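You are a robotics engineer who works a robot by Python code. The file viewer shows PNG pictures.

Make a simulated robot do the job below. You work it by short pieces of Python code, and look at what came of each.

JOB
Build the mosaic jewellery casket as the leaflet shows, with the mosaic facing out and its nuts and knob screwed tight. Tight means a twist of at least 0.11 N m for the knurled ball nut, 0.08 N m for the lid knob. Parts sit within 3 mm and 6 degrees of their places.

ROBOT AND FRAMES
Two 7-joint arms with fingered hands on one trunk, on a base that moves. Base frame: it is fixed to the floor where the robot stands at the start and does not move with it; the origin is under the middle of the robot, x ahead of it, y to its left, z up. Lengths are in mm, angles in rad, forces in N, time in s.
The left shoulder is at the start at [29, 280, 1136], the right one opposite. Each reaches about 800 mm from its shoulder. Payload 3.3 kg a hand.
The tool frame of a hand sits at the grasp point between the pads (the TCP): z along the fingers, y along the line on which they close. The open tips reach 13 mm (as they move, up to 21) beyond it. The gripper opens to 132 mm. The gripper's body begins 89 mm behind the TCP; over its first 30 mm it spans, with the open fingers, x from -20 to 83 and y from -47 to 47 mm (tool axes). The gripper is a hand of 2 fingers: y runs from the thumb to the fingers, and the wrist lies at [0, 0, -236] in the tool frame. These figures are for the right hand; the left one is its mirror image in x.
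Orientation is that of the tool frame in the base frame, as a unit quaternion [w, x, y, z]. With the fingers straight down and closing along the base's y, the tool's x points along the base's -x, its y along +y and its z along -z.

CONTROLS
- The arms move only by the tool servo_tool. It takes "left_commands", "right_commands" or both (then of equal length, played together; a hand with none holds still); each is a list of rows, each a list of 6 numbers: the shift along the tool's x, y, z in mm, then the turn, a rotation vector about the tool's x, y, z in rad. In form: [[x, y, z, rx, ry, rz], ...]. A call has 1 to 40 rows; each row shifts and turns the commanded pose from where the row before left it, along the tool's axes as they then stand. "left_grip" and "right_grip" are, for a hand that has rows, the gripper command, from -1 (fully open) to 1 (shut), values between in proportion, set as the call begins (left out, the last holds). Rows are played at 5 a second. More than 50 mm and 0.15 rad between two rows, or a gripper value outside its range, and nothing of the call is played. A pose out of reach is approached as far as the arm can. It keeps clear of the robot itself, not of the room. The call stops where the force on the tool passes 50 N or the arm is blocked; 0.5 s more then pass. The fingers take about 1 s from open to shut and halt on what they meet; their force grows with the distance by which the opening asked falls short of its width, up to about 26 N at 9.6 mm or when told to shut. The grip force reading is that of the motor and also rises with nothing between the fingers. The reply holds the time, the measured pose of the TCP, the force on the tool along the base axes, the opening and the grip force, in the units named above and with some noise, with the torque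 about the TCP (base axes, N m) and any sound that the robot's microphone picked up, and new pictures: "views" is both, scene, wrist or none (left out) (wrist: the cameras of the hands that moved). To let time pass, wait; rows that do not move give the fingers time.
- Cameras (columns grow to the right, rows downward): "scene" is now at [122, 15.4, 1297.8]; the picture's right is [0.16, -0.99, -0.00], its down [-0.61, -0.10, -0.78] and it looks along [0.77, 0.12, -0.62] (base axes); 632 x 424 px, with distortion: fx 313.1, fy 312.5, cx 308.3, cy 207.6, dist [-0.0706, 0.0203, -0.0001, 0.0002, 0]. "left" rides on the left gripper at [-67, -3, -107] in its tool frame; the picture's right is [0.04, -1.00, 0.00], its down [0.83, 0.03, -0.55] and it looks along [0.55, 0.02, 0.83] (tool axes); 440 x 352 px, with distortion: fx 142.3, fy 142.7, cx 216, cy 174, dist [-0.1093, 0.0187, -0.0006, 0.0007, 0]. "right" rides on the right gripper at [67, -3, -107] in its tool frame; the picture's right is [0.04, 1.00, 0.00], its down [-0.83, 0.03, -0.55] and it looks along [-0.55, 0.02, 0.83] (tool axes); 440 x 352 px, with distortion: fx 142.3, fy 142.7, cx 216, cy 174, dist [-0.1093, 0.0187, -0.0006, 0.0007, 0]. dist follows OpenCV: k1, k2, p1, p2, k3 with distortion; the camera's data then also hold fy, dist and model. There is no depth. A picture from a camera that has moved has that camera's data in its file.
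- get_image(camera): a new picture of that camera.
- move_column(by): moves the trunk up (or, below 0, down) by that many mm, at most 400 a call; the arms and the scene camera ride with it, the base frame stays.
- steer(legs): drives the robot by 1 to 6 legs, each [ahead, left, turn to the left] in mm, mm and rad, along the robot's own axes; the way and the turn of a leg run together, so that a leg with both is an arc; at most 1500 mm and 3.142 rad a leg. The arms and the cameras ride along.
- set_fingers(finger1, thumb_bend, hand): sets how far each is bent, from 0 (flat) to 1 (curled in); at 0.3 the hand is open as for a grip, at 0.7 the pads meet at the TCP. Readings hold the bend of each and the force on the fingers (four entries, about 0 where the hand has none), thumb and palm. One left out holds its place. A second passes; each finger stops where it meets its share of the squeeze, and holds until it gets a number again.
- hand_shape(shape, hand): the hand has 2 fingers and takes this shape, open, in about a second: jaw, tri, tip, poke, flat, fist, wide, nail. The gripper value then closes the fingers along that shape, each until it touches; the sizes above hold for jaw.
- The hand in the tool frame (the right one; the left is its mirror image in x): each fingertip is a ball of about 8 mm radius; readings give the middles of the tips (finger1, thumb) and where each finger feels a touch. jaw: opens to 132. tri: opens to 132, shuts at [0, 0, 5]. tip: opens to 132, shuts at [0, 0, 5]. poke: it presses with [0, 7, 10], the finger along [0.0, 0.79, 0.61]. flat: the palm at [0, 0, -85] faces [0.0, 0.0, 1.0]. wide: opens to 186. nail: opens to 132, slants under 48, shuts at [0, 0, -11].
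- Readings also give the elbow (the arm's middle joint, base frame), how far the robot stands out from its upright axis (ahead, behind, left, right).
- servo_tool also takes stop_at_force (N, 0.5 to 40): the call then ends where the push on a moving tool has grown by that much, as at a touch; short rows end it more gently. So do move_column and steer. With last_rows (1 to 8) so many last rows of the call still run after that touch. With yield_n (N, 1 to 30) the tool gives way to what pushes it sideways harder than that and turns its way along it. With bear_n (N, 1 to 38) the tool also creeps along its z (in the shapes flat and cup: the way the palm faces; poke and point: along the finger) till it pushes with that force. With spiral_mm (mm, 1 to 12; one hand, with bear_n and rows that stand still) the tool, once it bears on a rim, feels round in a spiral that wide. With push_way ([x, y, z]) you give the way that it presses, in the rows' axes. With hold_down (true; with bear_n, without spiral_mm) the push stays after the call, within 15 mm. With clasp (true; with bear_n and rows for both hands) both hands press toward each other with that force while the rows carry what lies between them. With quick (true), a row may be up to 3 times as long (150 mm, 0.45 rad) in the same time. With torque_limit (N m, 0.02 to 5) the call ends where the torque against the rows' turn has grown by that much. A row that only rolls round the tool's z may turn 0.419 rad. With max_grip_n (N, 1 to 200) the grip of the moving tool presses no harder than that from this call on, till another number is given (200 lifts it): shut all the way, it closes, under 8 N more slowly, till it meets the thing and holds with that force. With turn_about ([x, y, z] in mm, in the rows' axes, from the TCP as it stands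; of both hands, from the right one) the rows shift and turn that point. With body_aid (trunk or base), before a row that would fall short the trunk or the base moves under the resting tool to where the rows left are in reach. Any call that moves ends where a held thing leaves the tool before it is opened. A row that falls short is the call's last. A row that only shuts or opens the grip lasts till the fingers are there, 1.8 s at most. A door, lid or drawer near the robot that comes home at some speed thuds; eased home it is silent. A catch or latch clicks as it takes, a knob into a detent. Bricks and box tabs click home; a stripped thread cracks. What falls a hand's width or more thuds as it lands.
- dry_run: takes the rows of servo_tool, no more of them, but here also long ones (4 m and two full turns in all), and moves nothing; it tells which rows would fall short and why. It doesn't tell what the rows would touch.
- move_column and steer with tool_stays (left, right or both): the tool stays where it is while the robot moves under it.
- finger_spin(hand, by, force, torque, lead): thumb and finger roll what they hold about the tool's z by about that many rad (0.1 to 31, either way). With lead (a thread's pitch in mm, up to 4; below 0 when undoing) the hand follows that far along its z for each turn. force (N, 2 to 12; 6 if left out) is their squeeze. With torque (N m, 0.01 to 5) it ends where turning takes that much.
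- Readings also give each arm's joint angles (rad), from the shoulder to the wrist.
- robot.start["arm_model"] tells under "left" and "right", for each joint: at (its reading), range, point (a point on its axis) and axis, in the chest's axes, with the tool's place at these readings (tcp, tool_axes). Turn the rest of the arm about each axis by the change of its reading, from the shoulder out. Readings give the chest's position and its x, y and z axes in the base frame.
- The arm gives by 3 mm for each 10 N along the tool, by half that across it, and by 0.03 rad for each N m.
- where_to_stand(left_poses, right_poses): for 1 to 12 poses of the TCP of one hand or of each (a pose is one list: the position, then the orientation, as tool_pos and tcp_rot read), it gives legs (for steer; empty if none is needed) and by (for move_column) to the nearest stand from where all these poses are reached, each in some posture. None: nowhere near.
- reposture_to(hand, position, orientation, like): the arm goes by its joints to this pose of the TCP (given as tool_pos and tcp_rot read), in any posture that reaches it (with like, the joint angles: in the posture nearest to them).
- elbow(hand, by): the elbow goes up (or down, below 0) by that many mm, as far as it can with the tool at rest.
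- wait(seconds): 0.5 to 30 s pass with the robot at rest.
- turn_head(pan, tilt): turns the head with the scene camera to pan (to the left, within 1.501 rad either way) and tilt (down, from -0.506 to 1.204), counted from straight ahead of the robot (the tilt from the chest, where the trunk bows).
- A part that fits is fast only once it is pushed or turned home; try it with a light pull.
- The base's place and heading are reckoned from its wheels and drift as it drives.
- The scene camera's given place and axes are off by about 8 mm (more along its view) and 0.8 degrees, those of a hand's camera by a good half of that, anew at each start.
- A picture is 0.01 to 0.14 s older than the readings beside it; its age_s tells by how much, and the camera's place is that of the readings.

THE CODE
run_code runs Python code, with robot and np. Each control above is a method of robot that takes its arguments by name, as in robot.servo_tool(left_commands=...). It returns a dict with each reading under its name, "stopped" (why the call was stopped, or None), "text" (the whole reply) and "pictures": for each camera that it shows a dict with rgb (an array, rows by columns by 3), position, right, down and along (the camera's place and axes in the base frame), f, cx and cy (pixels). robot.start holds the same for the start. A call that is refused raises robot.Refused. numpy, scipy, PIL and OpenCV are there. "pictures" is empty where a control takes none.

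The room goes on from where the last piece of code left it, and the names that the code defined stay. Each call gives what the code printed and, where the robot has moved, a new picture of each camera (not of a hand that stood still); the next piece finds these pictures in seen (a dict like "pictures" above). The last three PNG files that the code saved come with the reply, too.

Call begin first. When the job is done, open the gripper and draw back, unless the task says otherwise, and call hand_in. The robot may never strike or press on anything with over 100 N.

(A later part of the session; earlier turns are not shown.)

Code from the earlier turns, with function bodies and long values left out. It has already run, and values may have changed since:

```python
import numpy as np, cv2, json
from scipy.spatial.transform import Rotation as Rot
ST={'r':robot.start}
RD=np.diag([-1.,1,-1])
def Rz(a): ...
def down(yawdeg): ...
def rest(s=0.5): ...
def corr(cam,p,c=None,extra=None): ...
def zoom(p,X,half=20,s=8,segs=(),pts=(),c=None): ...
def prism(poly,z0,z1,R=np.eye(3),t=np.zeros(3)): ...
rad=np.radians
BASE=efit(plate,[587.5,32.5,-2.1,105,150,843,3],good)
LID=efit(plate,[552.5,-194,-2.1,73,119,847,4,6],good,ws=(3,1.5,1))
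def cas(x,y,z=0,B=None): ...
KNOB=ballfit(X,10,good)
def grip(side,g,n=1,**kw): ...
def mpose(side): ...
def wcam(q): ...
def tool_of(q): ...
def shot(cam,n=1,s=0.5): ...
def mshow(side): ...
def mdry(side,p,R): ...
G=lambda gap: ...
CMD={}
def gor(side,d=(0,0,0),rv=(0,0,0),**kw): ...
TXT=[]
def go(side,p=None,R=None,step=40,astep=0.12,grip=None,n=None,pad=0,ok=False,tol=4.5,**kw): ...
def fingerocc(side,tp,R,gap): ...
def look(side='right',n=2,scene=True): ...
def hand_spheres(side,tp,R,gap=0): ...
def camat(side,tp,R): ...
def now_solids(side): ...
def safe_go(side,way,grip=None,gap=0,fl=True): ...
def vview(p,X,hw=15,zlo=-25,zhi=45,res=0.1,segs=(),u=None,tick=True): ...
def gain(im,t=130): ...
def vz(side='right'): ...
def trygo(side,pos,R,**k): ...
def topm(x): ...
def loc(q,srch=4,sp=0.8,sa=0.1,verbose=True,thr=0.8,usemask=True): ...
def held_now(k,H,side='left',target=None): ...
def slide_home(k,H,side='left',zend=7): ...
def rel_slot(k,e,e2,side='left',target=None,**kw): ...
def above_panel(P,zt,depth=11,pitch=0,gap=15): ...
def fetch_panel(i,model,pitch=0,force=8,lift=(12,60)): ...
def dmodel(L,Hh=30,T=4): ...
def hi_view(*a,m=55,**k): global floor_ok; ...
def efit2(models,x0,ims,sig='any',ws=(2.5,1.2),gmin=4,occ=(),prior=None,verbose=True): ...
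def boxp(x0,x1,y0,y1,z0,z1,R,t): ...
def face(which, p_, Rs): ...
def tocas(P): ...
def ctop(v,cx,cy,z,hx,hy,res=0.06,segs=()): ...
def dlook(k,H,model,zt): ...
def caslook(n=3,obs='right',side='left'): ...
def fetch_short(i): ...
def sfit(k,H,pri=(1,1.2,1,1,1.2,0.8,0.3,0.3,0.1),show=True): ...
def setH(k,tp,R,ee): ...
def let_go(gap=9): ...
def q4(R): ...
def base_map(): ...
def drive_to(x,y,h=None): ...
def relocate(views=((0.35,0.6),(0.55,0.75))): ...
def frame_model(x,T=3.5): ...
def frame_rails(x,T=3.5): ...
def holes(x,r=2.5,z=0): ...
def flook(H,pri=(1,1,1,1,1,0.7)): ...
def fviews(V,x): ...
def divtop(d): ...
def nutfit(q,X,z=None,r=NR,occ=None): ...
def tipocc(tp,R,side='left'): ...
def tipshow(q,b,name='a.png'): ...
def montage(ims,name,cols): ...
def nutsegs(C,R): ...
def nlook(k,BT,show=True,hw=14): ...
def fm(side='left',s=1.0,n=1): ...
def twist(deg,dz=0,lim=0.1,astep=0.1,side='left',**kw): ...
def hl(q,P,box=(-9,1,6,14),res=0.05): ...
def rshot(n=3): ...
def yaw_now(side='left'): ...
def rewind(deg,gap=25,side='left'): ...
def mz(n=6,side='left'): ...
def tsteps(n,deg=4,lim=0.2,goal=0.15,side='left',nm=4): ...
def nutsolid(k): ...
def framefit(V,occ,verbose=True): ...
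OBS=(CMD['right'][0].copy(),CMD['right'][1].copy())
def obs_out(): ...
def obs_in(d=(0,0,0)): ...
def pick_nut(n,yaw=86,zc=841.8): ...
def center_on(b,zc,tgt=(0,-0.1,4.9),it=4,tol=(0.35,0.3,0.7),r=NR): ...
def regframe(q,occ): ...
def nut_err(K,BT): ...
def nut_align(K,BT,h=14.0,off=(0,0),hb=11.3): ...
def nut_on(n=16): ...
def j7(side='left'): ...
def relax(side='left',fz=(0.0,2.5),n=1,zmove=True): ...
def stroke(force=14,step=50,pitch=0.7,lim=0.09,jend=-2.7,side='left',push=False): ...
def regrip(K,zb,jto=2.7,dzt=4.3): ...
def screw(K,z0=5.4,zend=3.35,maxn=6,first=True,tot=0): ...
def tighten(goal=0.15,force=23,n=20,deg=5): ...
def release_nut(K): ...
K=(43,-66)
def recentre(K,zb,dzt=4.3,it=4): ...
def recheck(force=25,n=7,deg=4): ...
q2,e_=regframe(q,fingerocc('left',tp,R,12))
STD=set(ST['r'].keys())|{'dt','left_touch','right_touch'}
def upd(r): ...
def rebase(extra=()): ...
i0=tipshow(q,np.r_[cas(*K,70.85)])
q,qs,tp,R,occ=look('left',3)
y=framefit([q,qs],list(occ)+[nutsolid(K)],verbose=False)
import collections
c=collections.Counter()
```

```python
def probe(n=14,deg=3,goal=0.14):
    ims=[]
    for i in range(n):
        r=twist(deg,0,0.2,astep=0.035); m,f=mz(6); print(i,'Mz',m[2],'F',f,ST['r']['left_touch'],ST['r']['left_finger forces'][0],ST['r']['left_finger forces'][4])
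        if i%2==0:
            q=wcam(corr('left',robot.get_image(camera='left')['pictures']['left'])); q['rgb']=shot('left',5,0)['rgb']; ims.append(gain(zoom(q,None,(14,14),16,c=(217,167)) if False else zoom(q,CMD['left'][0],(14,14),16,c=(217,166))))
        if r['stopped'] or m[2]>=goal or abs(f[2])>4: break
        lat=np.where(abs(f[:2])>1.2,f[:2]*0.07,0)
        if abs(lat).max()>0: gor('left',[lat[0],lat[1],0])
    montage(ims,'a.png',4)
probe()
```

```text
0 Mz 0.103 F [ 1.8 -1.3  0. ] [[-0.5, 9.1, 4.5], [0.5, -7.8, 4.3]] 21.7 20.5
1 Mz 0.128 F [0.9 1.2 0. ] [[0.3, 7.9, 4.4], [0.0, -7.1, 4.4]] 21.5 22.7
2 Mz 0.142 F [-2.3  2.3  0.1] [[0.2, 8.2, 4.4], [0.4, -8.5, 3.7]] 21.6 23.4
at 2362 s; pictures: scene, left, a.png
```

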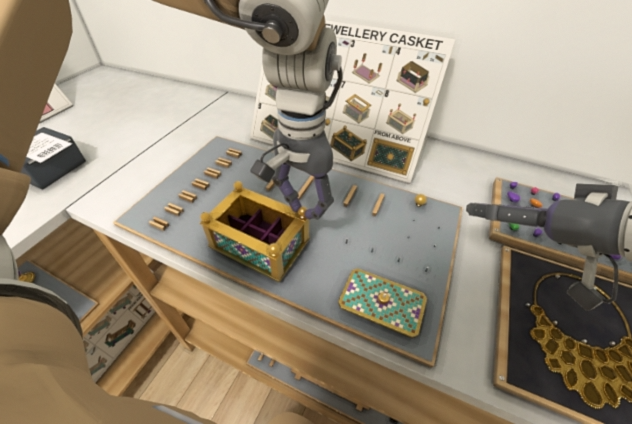

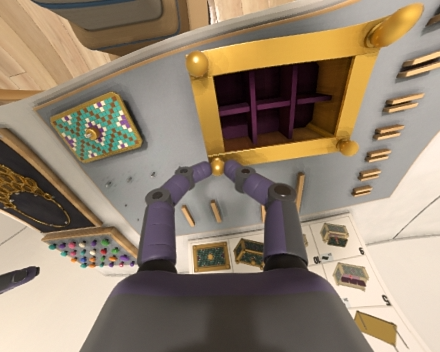

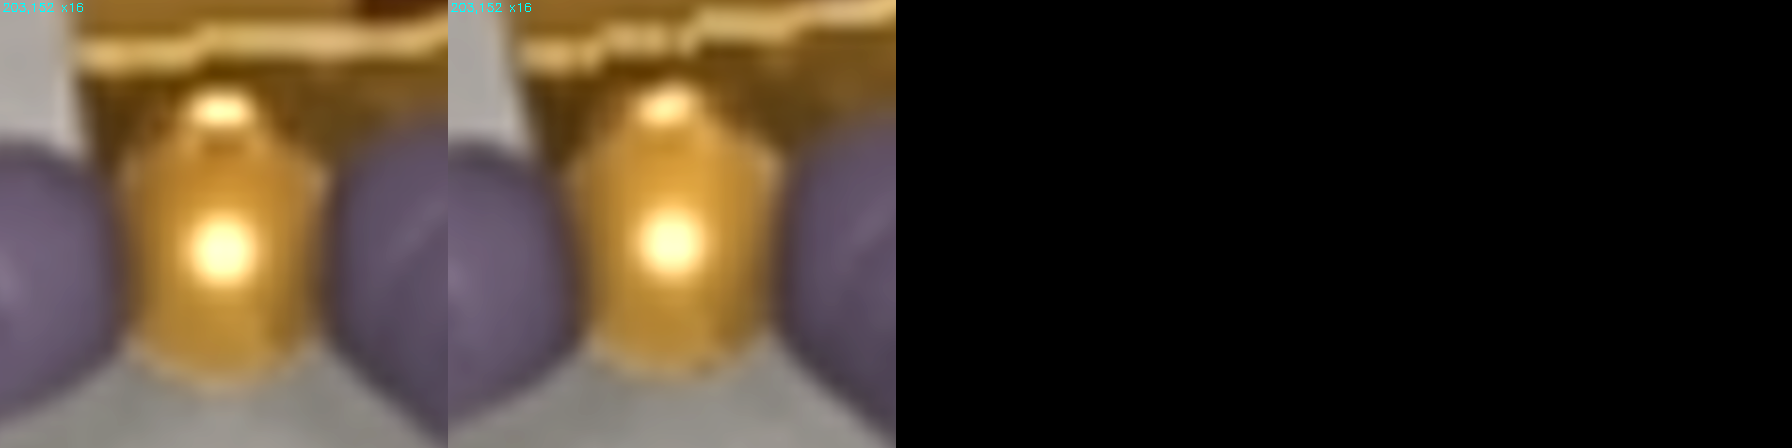

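```python
release_nut(K); rebase()
def recheck_nut(K,yaw):
    P=cas(*K,67.5)
    trygo('left',np.r_[CMD['left'][0][:2],965],CMD['left'][1],step=15,grip=G(26))
    trygo('left',np.r_[P[:2],965],down(yaw),step=20)
    CMD['left']=vz('left')
    go('left',P+[0,0,3.35+4.3+14],down(yaw),step=8)
    d,R2=nut_err(K,np.array([0,0,4.3])); gor('left',[-d[0],-d[1],-(d[2]-3.35)+3],step=3,stop_at_force=3); gor('left',[0,0,-3],step=1.3,stop_at_force=3)
    recentre(K,3.35,it=5)
    grip('left',1,max_grip_n=23); rest(); relax(n=2,zmove=False)
    probe(n=16,deg=3,goal=0.138)
    print('hold',mz(8))
    grip('left',1,max_grip_n=6); rest(); grip('left',G(26)); rest(); gor('left',[0,0,45],step=8); CMD['left']=vz('left'); rebase()
recheck_nut((-43,-66),120)
```

```text
zero (array([ 0.01, -0.  ,  0.01]), array([0.1, 0.1, 0.1]))
casket moved [-0.27  0.19  0.43] -0.013531804643247547
  nut-rod [-0.41  0.67 17.71] reg [-0.23  0.   -0.21] tilt [0.12 0.22]
  nut-rod [-0.18 -0.46  3.17] reg [-0.15 -0.17 -0.37] tilt [0.09 0.24]
0 Mz 0.022 F [-0.3  0.5  0.1] [[0.1, 8.1, 4.4], [0.2, -8.1, 3.2]] 19.9 19.5
1 Mz 0.085 F [-1.6  0.4  0.1] [[-0.2, 7.8, 3.8], [-0.9, -7.7, 3.4]] 20.7 19.5
2 Mz 0.125 F [2.  1.5 0.1] [[-0.4, 7.9, 4.7], [-0.5, -8.3, 4.7]] 19.2 21.6
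3 Mz 0.145 F [2.4 1.9 0.1] [[-1.2, 8.1, 3.7], [0.5, -8.4, 3.8]] 19.4 22.4
hold (array([ 0.01, -0.  ,  0.15]), array([2.3, 1.7, 0. ]))
casket moved [-0.12 -0.97 -0.08] -0.13450489666487897
at 2407 s; pictures: scene, left, a.png
```

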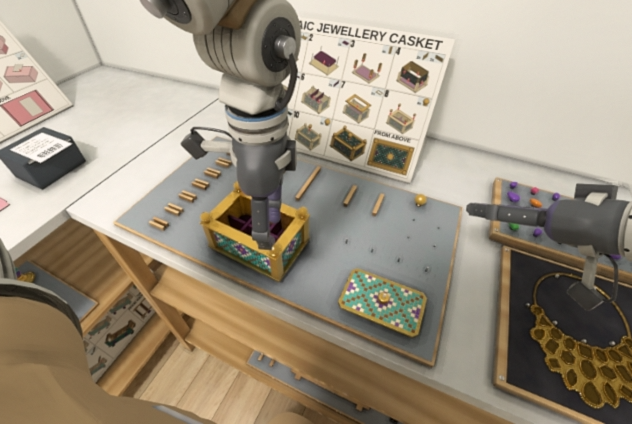

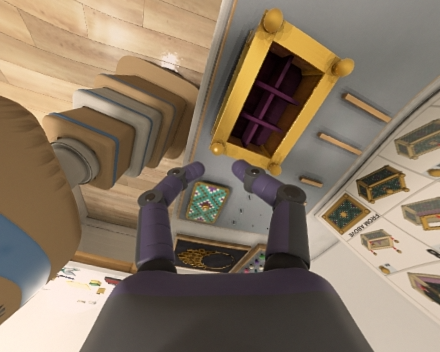

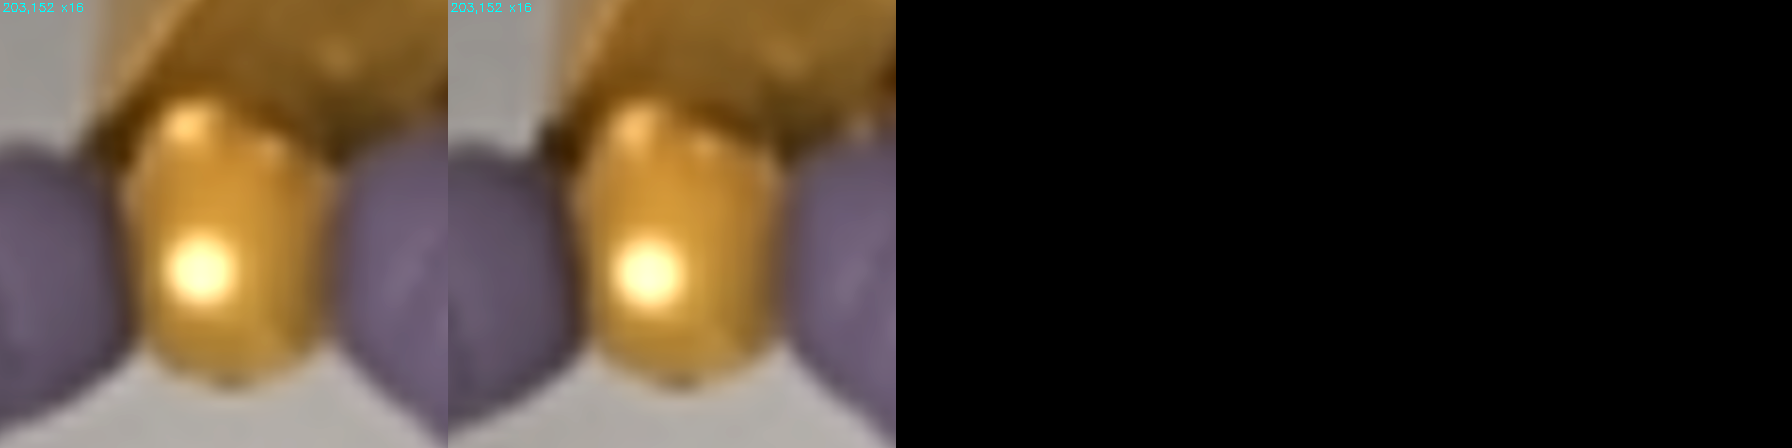

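```python
upd(robot.turn_head(pan=0.8,tilt=0.8))
recheck_nut((-43,66),215)
recheck_nut((43,66),215)
```

```text
nut-rod [ 0.46 -0.88 17.15] reg [-1.49  0.41  0.05] tilt [0.09 0.13]
  nut-rod [ 1.15 -0.61  3.81] reg [-0.82  0.21 -0.39] tilt [0.13 0.17]
  nut-rod [ 0.1  -0.01  3.91] reg [-1.64  0.95 -0.64] tilt [0.2  0.04]
  nut-rod [0.1  0.29 3.29] reg [-1.76  0.85 -0.52] tilt [0.19 0.03]
0 Mz 0.008 F [-0.   3.3  0.1] [[0.3, 8.2, 4.1], [-0.7, -6.7, 4.0]] 19.5 22.3
1 Mz 0.035 F [1.4 0.9 0.2] [[-0.3, 8.6, 5.1], [-0.2, -7.2, 4.2]] 9.4 9.7
2 Mz 0.057 F [-2.  -0.1  0.1] [[-0.1, 7.8, 4.1], [0.0, -6.9, 3.4]] 20.7 21.7
3 Mz 0.095 F [0.9 1.8 0.2] [[0.1, 7.9, 4.5], [-0.2, -7.3, 4.8]] 20.8 21.9
4 Mz 0.165 F [ 1.1  1.8 -0.1] [[-0.4, 8.0, 5.1], [-0.4, -6.9, 3.9]] 21.2 22.3
hold (array([ 0.01, -0.01,  0.17]), array([ 1. ,  1.5, -0.1]))
casket moved [-0.38  0.12 -0.28] 0.038146907785565176
  nut-rod [ 0.12  0.15 18.67] reg [-0.09  0.36 -0.38] tilt [ 0.11 -0.15]
  nut-rod [-0.25 -0.56  2.51] reg [-0.76  0.23 -0.09] tilt [ 0.1  -0.05]
  nut-rod [0.21 0.46 3.18] reg [ 0.07  0.09 -0.71] tilt [ 0.15 -0.14]
0 Mz 0.022 F [1.  0.5 0.3] [[-1.2, 8.3, 4.7], [-0.6, -8.2, 3.8]] 9.7 9.3
1 Mz 0.012 F [ 2.2  0.9 -0.1] [[-1.6, 7.3, 5.2], [-2.2, -6.9, 3.8]] 20.5 19.5
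2 Mz 0.063 F [ 1.7  1.4 -0.2] [[-1.0, 7.6, 5.3], [-0.9, -6.7, 3.8]] 20.7 19.4
3 Mz 0.09 F [3.3 0.2 0.1] [[-0.9, 8.4, 4.9], [-0.3, -6.7, 4.1]] 22.0 18.9
4 Mz 0.127 F [ 3.5 -0.2 -0.1] [[-2.1, 7.8, 5.0], [-1.1, -7.5, 3.9]] 22.6 19.0
5 Mz 0.133 F [ 3.1 -0.5 -0.1] [[-2.0, 8.3, 3.9], [-0.3, -6.5, 3.8]] 23.0 19.4
6 Mz 0.125 F [ 4.9 -0.1  0. ] [[-2.5, 7.7, 4.2], [-1.2, -7.0, 3.8]] 23.5 19.9
7 Mz 0.073 F [ 4.8 -0.7 -0.1] [[-2.1, 8.4, 4.3], [-1.7, -6.8, 4.3]] 21.1 17.4
8 Mz -0.003 F [ 4.9  2.  -0.1] [[-2.5, 5.9, 4.3], [-2.5, -6.2, 4.2]] 16.6 17.6
9 Mz 0.027 F [ 6.1  1.4 -0. ] [[-2.8, 6.0, 3.1], [-1.3, -6.0, 4.9]] 18.1 18.0
Traceback (most recent call last):
  File "code203", line 3, in <module>
    recheck_nut((43,66),215)
    ~~~~~~~~~~~^^^^^^^^^^^^^
  File "code202", line 11, in recheck_nut
    probe(n=16,deg=3,goal=0.138)
    ~~~~~^^^^^^^^^^^^^^^^^^^^^^^
  File "code201", line 4, in probe
    r=twist(deg,0,0.2,astep=0.035); m,f=mz(6); print(i,'Mz',m[2],'F',f,ST['r']['left_touch'],ST['r']['left_finger forces'][0],ST['r']['left_finger forces'][4])
                                                                       ~~~~~~~^^^^^^^^^^^^^^
KeyError: 'left_touch'
at 2514 s; pictures: scene, left, a.png
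```

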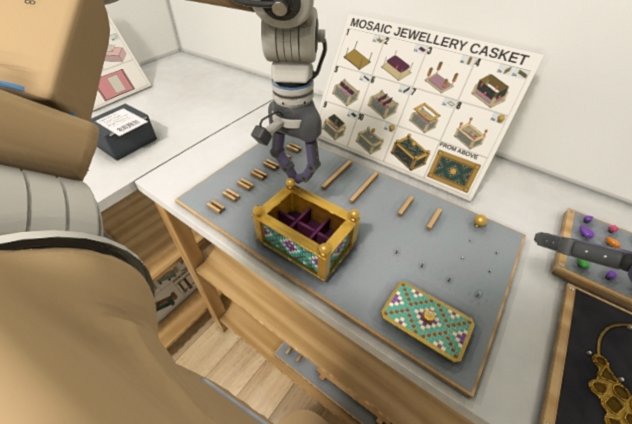

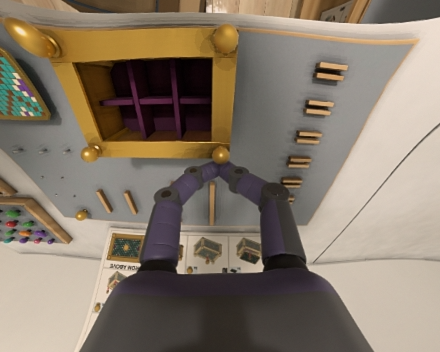

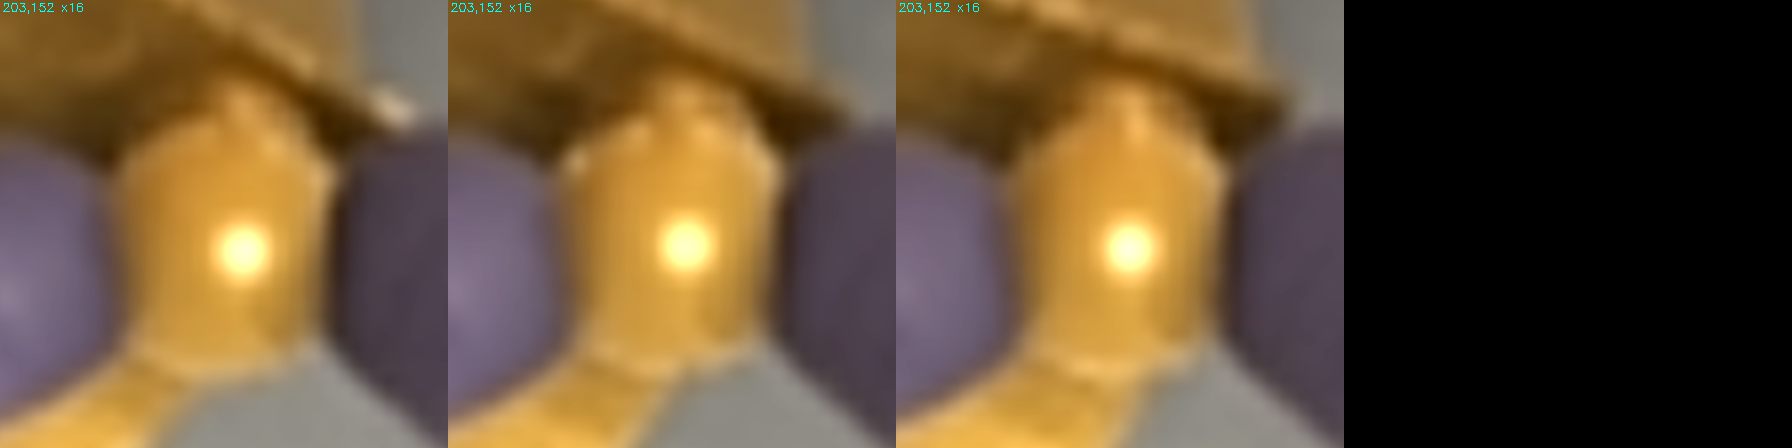

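```python
mshow('left')
gor('left',[1.5,0,45],step=6,stop_at_force=5); grip('left',G(26)); CMD['left']=vz('left')
trygo('left',cas(60,0,130),down(176),step=15)
q,qs,tp,R,occ=look('left',3)
B0=BASE.copy()
def framefit2(V,occ,y0,ws=(6,4,2.5,1.2)):
    def m(y): return [boxp(-51.9,51.9,-74.8,74.8,-0.03,0,Rz(rad(y[3])),y[:3])]
    def m2(y): return [boxp(-33.3,33.3,-56.2,56.2,-0.03,0,Rz(rad(y[3])),y[:3])]
    return efit2([[m2,m]],y0,V[:1],sig='gold',occ=list(occ),prior=[10,10,0.2,10],gmin=10,ws=ws)
montage([ctop(q,0,0,59.5,70,95,0.16)],'b.png',1)
```

```text
t=2513.5 left p=[632.84 101.3  917.8 ] ypr=[-178.11   -0.      0.23] F=[5.9, 3.2, 1.1] M=[0.02, -0.04, -0.06] gap=0.0 gf=23.1 stop=None
  EXTRA KEYS {'stopped in row 3 (left hand)': 'the held thing left the tool; the commanded pose is now the measured one'}
   msg: stopped in row 3 (left hand): the held thing left the tool; the commanded pose is now the measured one
t=2514.6 left p=[632.64  97.7  927.  ] ypr=[-178.     -0.12    0.34] F=[0.8, 0.2, 0.0] M=[0.0, 0.01, 0.0] gap=0.0 gf=23.6 stop=stopped in row 3 (left hand): the held thing left the tool; the commanded pose is now the measured one
Traceback (most recent call last):
  File "code204", line 2, in <module>
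    gor('left',[1.5,0,45],step=6,stop_at_force=5); grip('left',G(26)); CMD['left']=vz('left')
    ~~~^^^^^^^^^^^^^^^^^^^^^^^^^^^^^^^^^^^^^^^^^^
  File "code29", line 19, in gor
    p,R=CMD[side]; return go(side,p+np.array(d,float),Rot.from_rotvec(np.array(rv,float)).as_matrix()@R,**kw)
                          ~~^^^^^^^^^^^^^^^^^^^^^^^^^^^^^^^^^^^^^^^^^^^^^^^^^^^^^^^^^^^^^^^^^^^^^^^^^^^^^^^^^
  File "code33", line 23, in go
    if r['stopped'] and not ok: raise Abort(r['stopped'])
                                ^^^^^^^^^^^^^^^^^^^^^^^^^
Abort: stopped in row 3 (left hand): the held thing left the tool; the commanded pose is now the measured one
at 2515 s; pictures: scene, left
```

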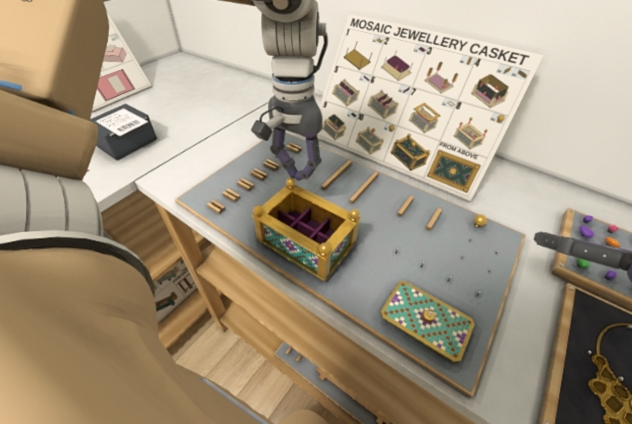

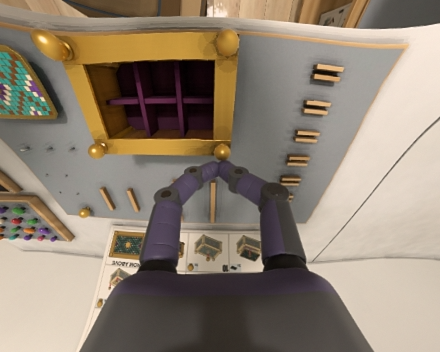

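```python
import datetime
CMD['left']=mpose('left')
gor('left',[0,0,40],step=8,stop_at_force=5)
grip('left',G(60),max_grip_n=10); rest()
CMD['left']=vz('left'); print(CMD['left'][0], Rot.from_matrix(CMD['left'][1]@RD.T).as_euler('xyz',degrees=True), ST['r']['left_joints'] if 'left_joints' in ST['r'] else [k for k in ST['r']])
print(mdry('left',[580,36,990],down(90)))
print(mdry('left',[580,36,990],down(130)))
```

```text
[632.53  99.94 965.79] [   0.21   -0.07 -177.91] ['stopped', 'text', 't', 'left_tool_pos', 'left_tcp_rot', 'left_force', 'left_mean force', 'left_moment', 'left_finger_gap', 'left_grasp_force', 'left_shape', 'left_bend', 'left_finger forces', 'left_fingertips', 'left_joint angles', 'left_elbow', 'right_tool_pos', 'right_tcp_rot', 'right_force', 'right_mean force', 'right_moment', 'right_finger_gap', 'right_grasp_force', 'right_shape', 'right_bend', 'right_finger forces', 'right_fingertips', 'right_joint angles', 'right_elbow', 'trunk travel left (down, up)', 'robot x, y, heading', 'stands out', 'chest position', 'chest axes', 'head pan, tilt', 'pictures']
every row is in reach
every row is in reach
at 2519 s; pictures: scene, left
```

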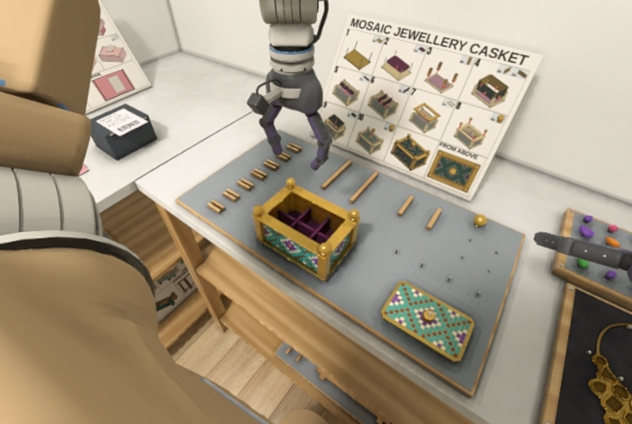

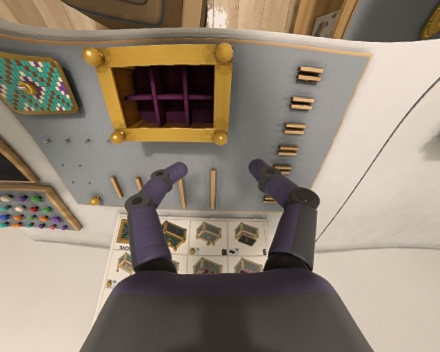

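```python
trygo('left',[625,40,985],down(180),step=20)
q,qs,tp,R,occ=look('left',3)
print(tp)
def m(y): return [boxp(-51.9,51.9,-74.8,74.8,-0.03,0,Rz(rad(y[3])),y[:3])]
def m2(y): return [boxp(-33.3,33.3,-56.2,56.2,-0.03,0,Rz(rad(y[3])),y[:3])]
ims=[ctop(v,0,0,59.5,70,95,0.25) for v in (q,qs)]
montage(ims,'a.png',2)
from PIL import Image
a=shot('scene',4,0)['rgb']
Image.fromarray(a[10:210,315:545]).resize((230*5,200*5),Image.LANCZOS).save('b.png')
```

```text
[625.39  40.32 985.49]
at 2521 s; pictures: scene, left, a.png, b.png
```

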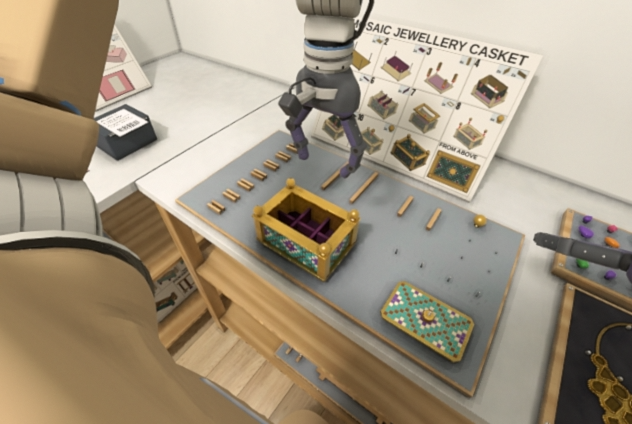

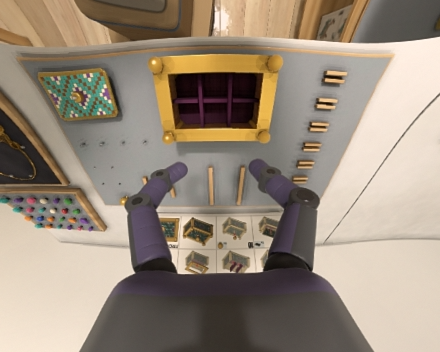

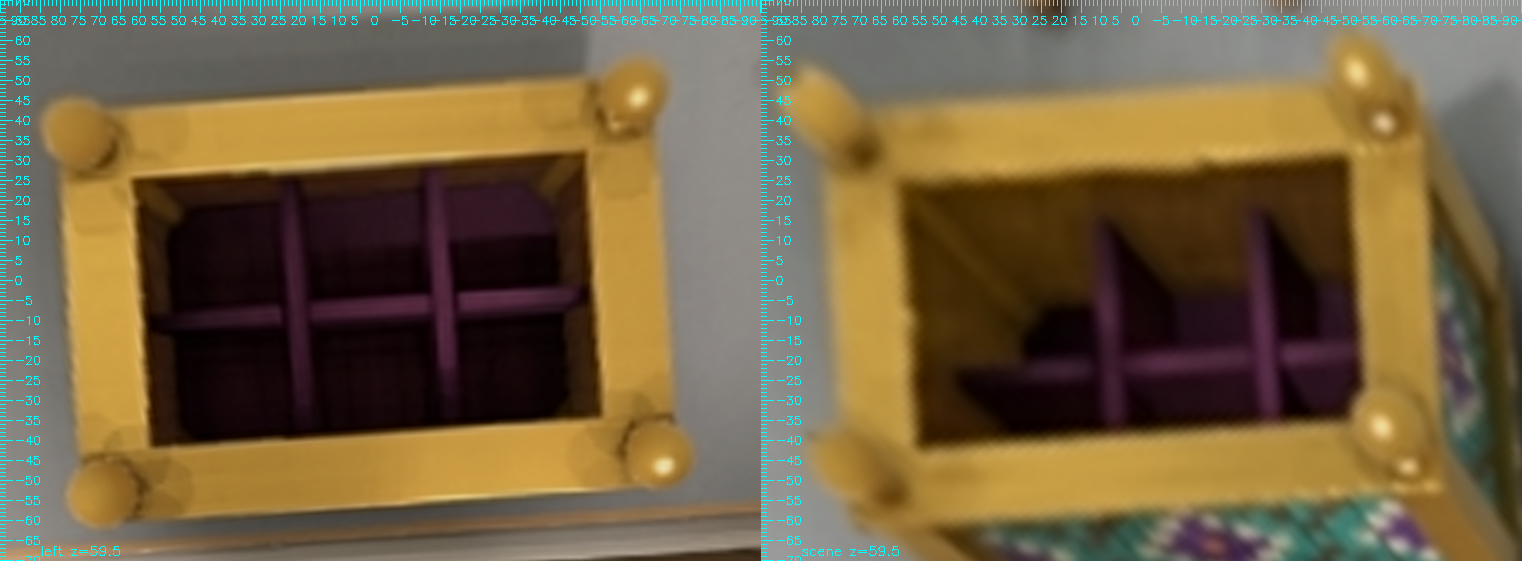

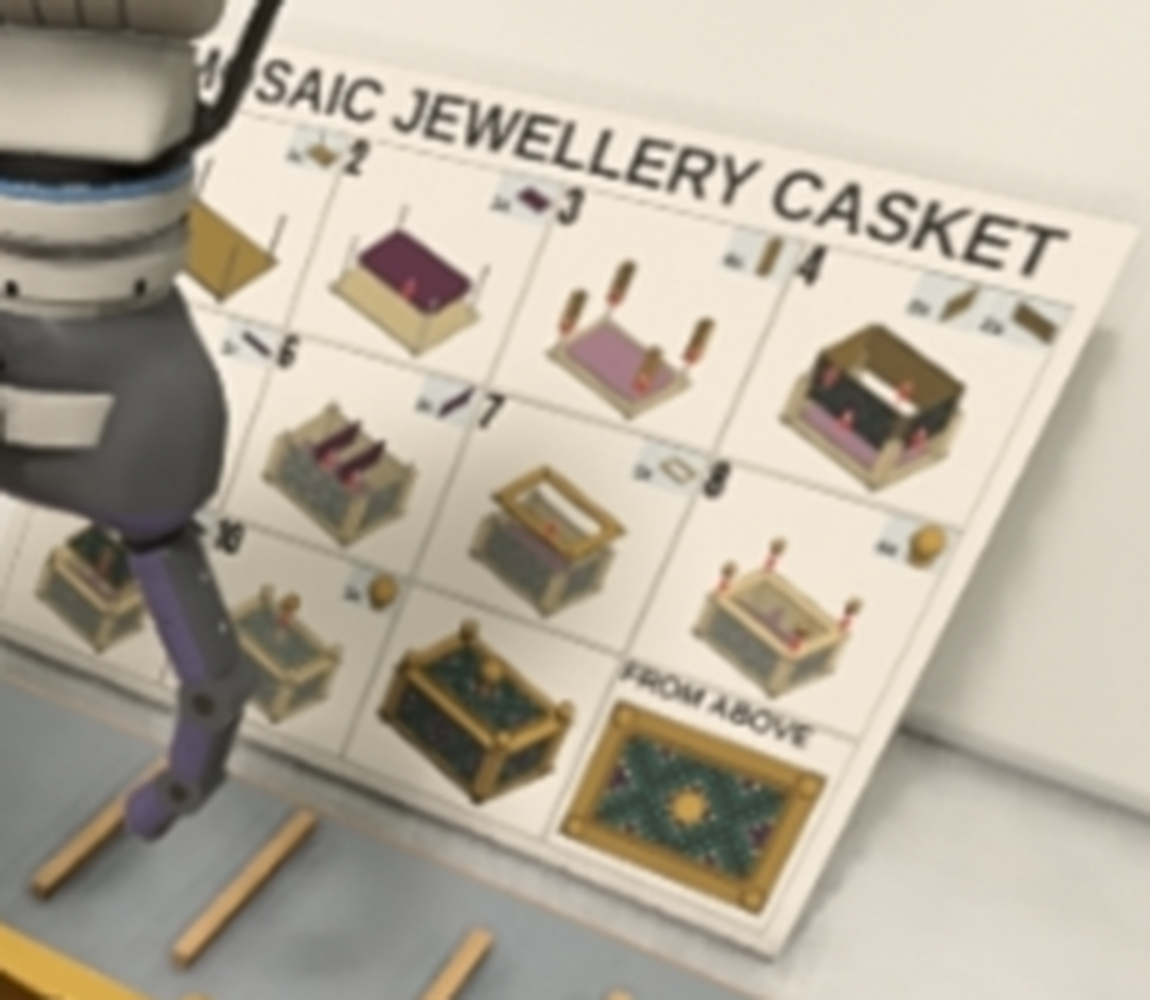

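```python
c=cas(-4.7,2.3); BASE[0],BASE[1],BASE[2]=c[0],c[1],BASE[2]+3.6
rebase(); rebase(); print(BASE)
q,qs,tp,R,occ=look('left',3)
ims=[ctop(v,0,0,59.5,70,95,0.25) for v in (q,qs)]
montage(ims,'a.png',2)
print(LID,KNOB)
for yaw in (0,-45,-90,45,90,135,180):
    print(yaw,mdry('left',[552,-193,900],down(yaw))[:150])
print(base_map(), ST['r']['left_joint angles'], ST['r']['trunk travel left (down, up)'])
```

```text
casket moved [ 0.07  0.76 -0.25] 0.24650124265058704
casket moved [ 0.01  0.02 -0.24] -0.007197886977616363
[575.47  40.    -2.   103.72 149.56 843.76   2.22]
[ 551.91 -193.43   -1.99   75.95  122.11  847.41    2.21    7.18] [ 798.78 -210.4   846.5     9.88]
0 every row is in reach
-45 left hand would fall short: row 12, 13, 14, 15, 16, 17, 18, 19, 20 (row 12: joint 5, 7 at its end (1 is at the shoulder); short by 5.0 mm and 0.035 ra
-90 left hand would fall short: row 12, 13, 14 (row 12: joint 5, 7 at its end (1 is at the shoulder); short by 13.0 mm and 0.087 rad; another posture of t
45 every row is in reach
90 every row is in reach
135 every row is in reach
180 every row is in reach
(array([ 182.15, -211.34]), np.float64(-0.194015781928753)) [2.459, 0.684, -2.25, 1.841, -1.326, 0.574, 1.199] [-422.0, 339.0]
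at 2522 s; pictures: scene, a.png
```

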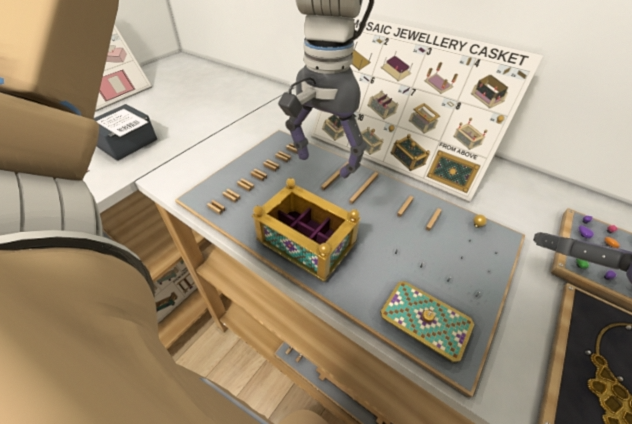

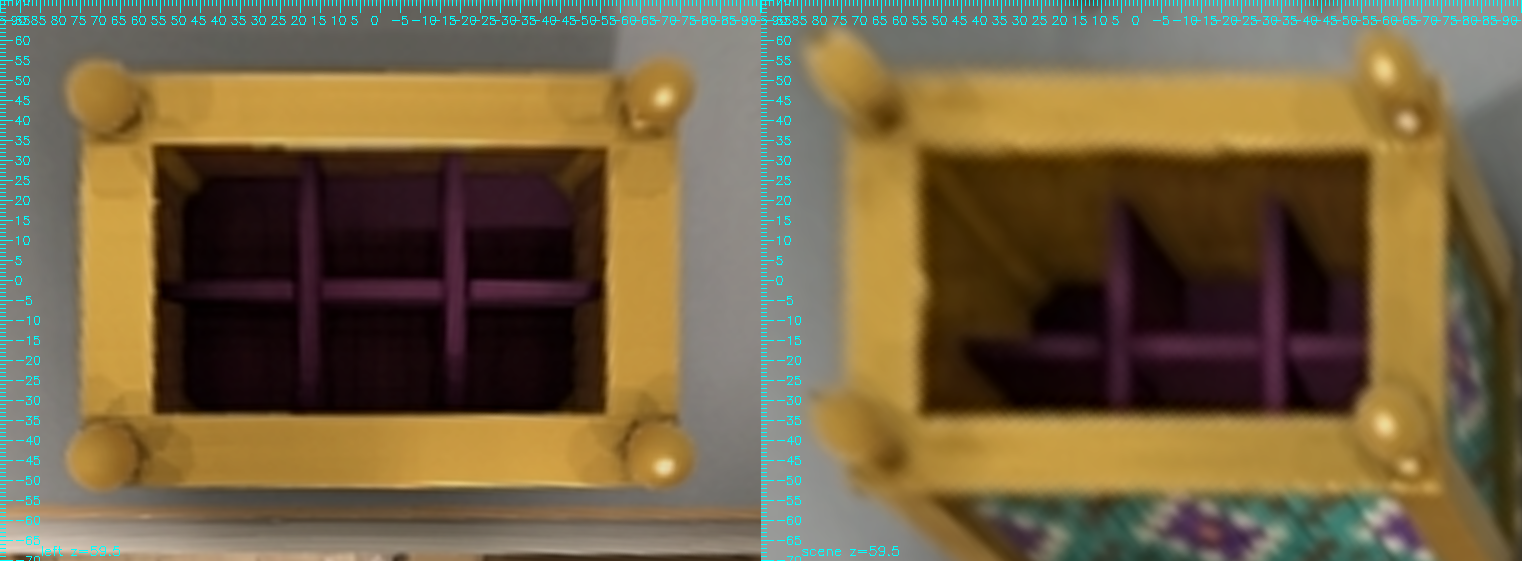

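```python
print(CMD['right'], OBS)
trygo('left',[600,-150,960],down(180),step=25)
trygo('left',[610,-190,905],down(180),step=15)
q=loc(shot('left',4)); qs=loc(shot('scene',3,0))
LV=[q]
montage([gain(zoom(q,np.array([552,-193,855.]),(90,65),7))],'a.png',1)
```

```text
(array([ 649.68, -280.01,  985.95]), array([[-0.63, -0.64,  0.43],
       [-0.17,  0.66,  0.73],
       [-0.75,  0.39, -0.53]])) (array([ 669.68, -115.01,  945.95]), array([[-0.63, -0.64,  0.43],
       [-0.17,  0.66,  0.73],
       [-0.75,  0.39, -0.53]]))
loc left 9 d [1.42 1.37 0.25] [-0.1   0.07 -0.04] med 0.1
loc scene 16 d [0.84 0.21 0.57] [-0.03  0.04 -0.02] med 0.07
at 2527 s; pictures: scene, left, a.png
```

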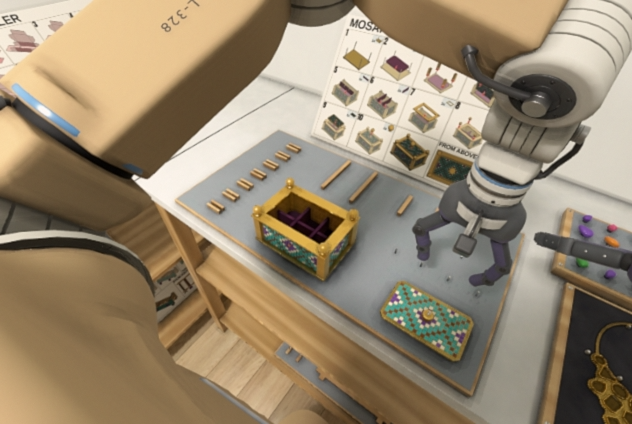

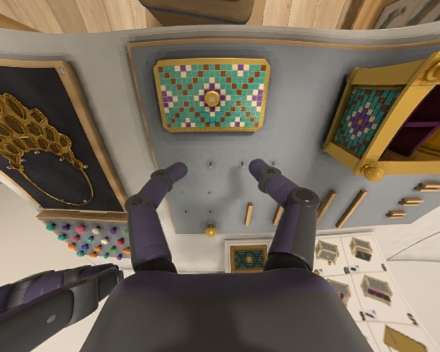

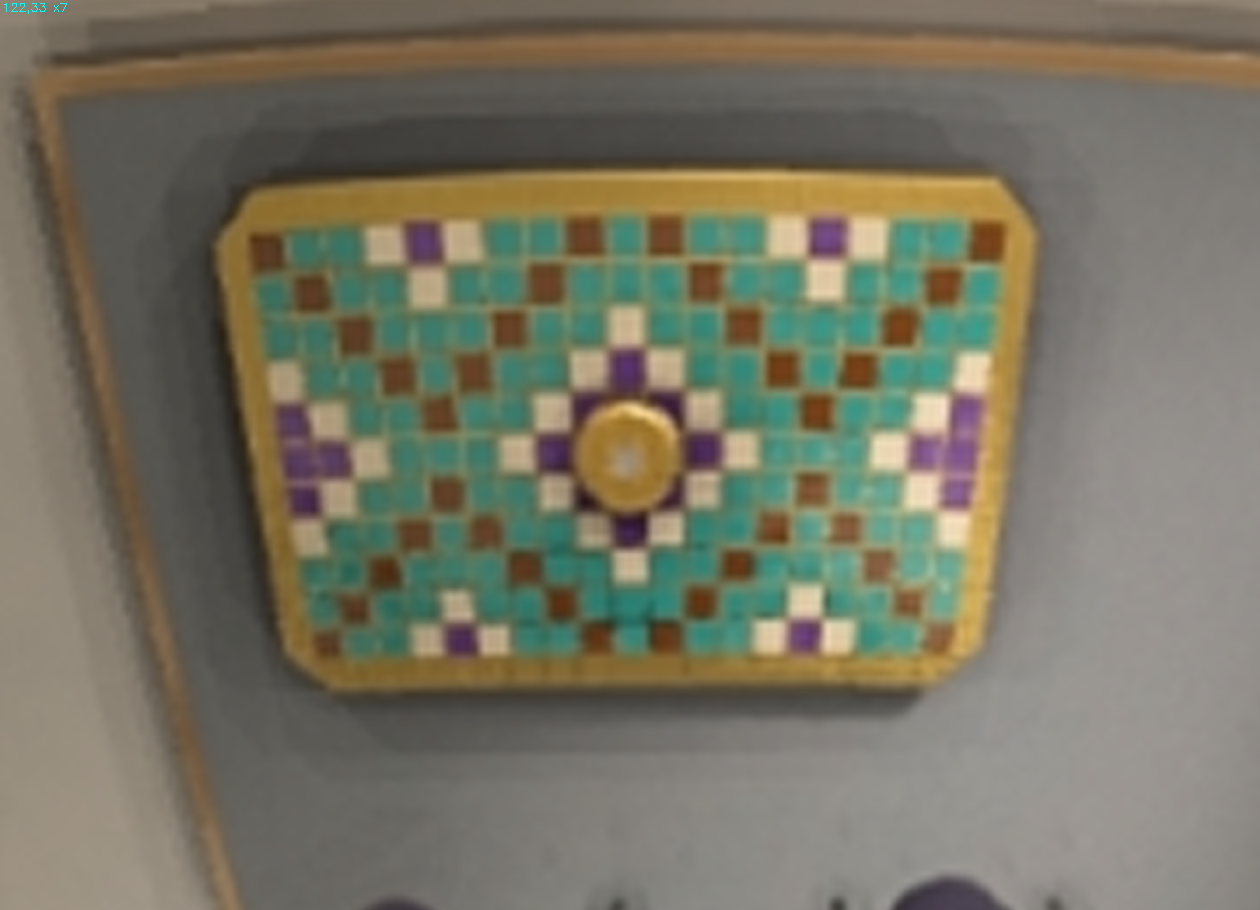

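```python
trygo('left',[610,-120,960],down(180),step=20)
CMD['right']=mpose('right')
pts=[np.array([552,-193,z]) for z in (835,872)]+[np.array([552+a,-193+b,845]) for a in(-38,38) for b in(-61,)]
out=hi_view('right',pts,(-130,-50),now_solids('left'),el_rng=(8,30),dist=(130,220),N=6000,m=40)
```

```text
0.96 tp [ 473.63 -281.83  921.28] z [-0.54  0.69 -0.48] az,el [-86.56  23.19] D 172 [118.  79.] q [ 1.86  0.2  -2.4   1.45  0.23  1.15 -0.41]
0.93 tp [ 478.13 -273.57  910.34] z [-0.48  0.67 -0.57] az,el [-84.46  25.54] D 165 [134.  84.] q [ 1.92  0.17 -2.43  1.51  0.18  1.03 -0.52]
0.92 tp [ 487.1  -278.53  919.55] z [-0.65  0.53 -0.54] az,el [-77.37  26.7 ] D 166 [117. 101.] q [ 1.82  0.01 -2.4   1.16  0.2   1.42 -0.25]
0.92 tp [ 622.92 -285.58  931.21] z [ 0.67  0.58 -0.46] az,el [-96.85  25.16] D 177 [330.  99.] q [ 1.88  0.4  -2.26  2.1   0.07 -0.63  0.14]
0.89 tp [ 625.31 -318.15  923.35] z [ 0.69  0.36 -0.63] az,el [-104.62   29.54] D 188 [342.  89.] q [ 2.07  0.25 -2.21  2.11 -0.44 -0.64  0.97]
at 2528 s; pictures: scene, left
```

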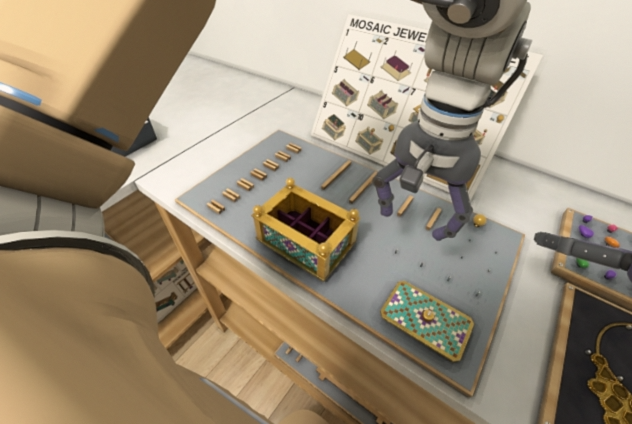

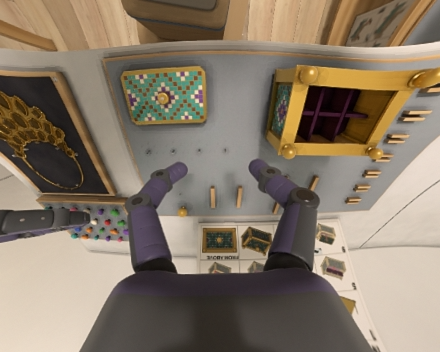

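```python
p=np.array([642,-345,915.]); S=hand_spheres('right',p,OBS[1]); print((S[:,2]-S[:,3]).min(), camat('right',p,OBS[1])['position'])
print(mdry('right',p,OBS[1]))
safe_go('right',[([645,-345,985],OBS[1]),(p,OBS[1])])
qr=loc(shot('right',5),usemask=False)
X=np.array([551.9,-193.4,847.4])
montage([gain(vview(qr,X,14,-20,35,0.08)),gain(zoom(qr,X,(60,45),8))],'a.png',2)
```

```text
899.2477601221535 [ 552.14 -442.32  922.71]
every row is in reach
path clearance 92 floor ok True ik err 0.0
loc right 5 d [0.06 0.6  0.66] [ 0.13 -0.08 -0.01] med 0.09
at 2531 s; pictures: scene, right, a.png
```

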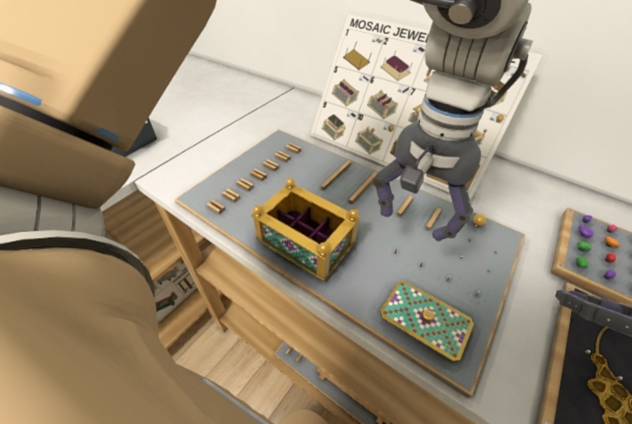

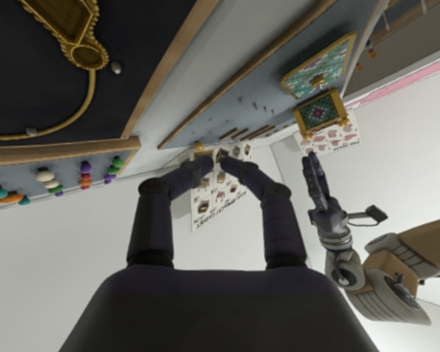

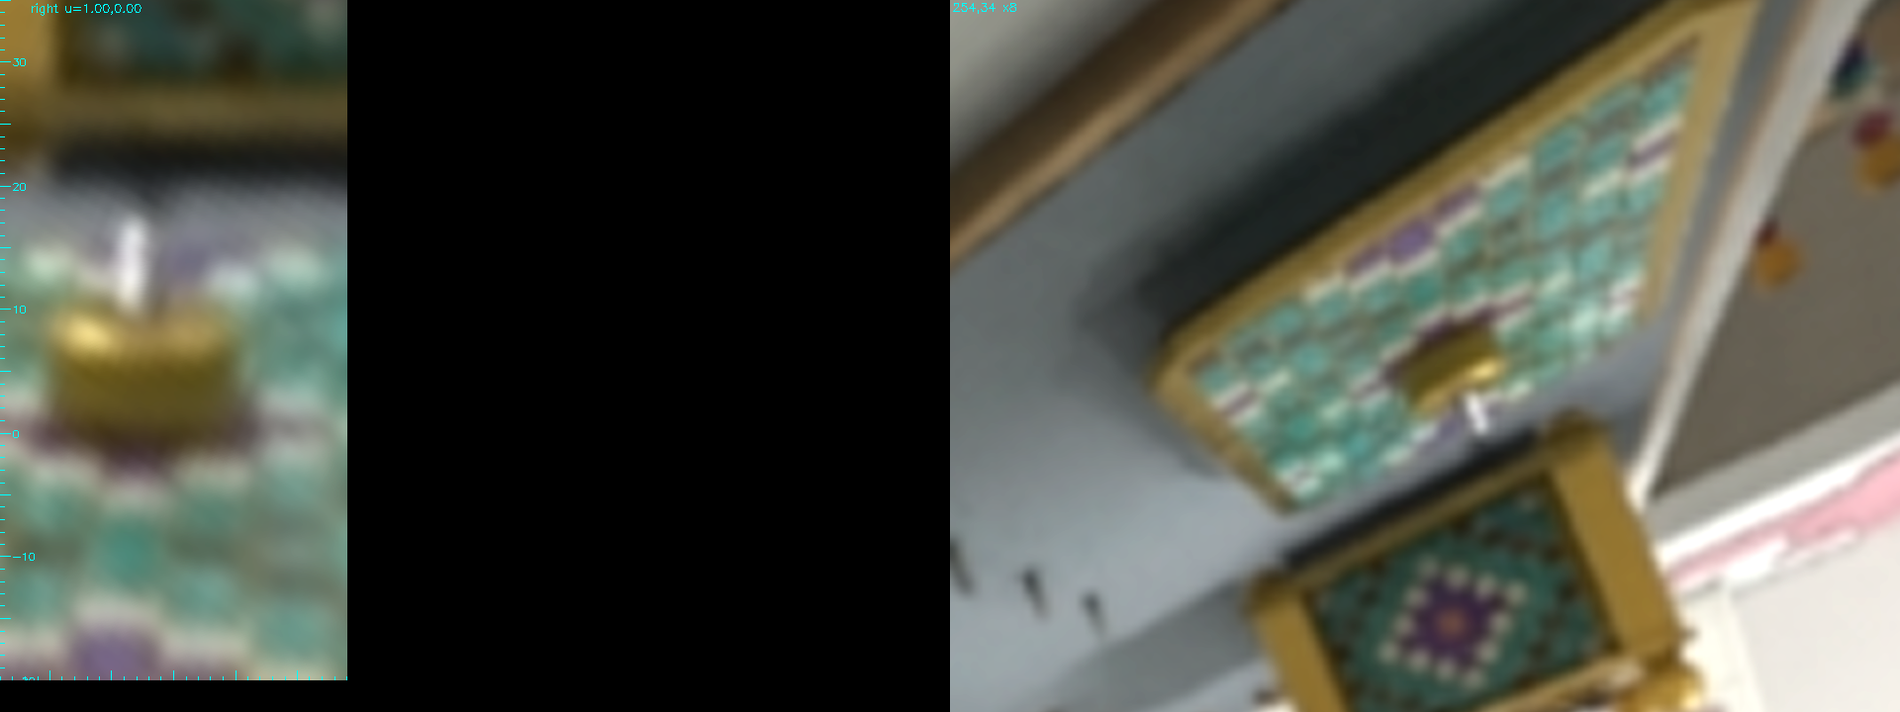

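```python
p=np.array([642,-275,895.]); print(mdry('right',p,OBS[1]))
safe_go('right',[(p,OBS[1])])
qr=loc(shot('right',6),usemask=False); qs=loc(shot('scene',4,0)); q=loc(shot('left',4,0))
def cyl(r,z0,z1,R,t,n=16):
    a=np.arange(n)*2*np.pi/n; return prism(np.c_[r*np.cos(a),r*np.sin(a)],z0,z1,R,np.array(t,float))
def ring(r,z,X,col=(255,0,0),n=24,R=np.eye(3)):
    a=np.arange(n+1)*2*np.pi/n; P=np.array(X)+np.c_[r*np.cos(a),r*np.sin(a),np.full(n+1,z)]@R.T; return [(P[i],P[i+1],col) for i in range(n)]
segs=ring(7.5,0,X)+ring(7.5,9,X,(0,255,0))+[(X+[0,0,9],X+[0,0,18],(0,0,255))]
montage([gain(vview(v,X,14,-12,26,0.08,sg)) for sg in((),segs) for v in (qr,qs,q)]+[gain(vview(qr,X+[0,-61,0],45,-25,10,0.25))],'a.png',4)
```

```text
every row is in reach
path clearance 96 floor ok True ik err 0.0
loc right 5 d [ 1.72  0.04 -1.18] [ 0.02 -0.13  0.05] med 0.09
loc scene 13 d [0.77 0.31 0.72] [-0.04  0.05 -0.02] med 0.07
loc left 8 d [0.67 0.66 0.49] [-0.05  0.12 -0.1 ] med 0.1
at 2533 s; pictures: scene, right, a.png
```

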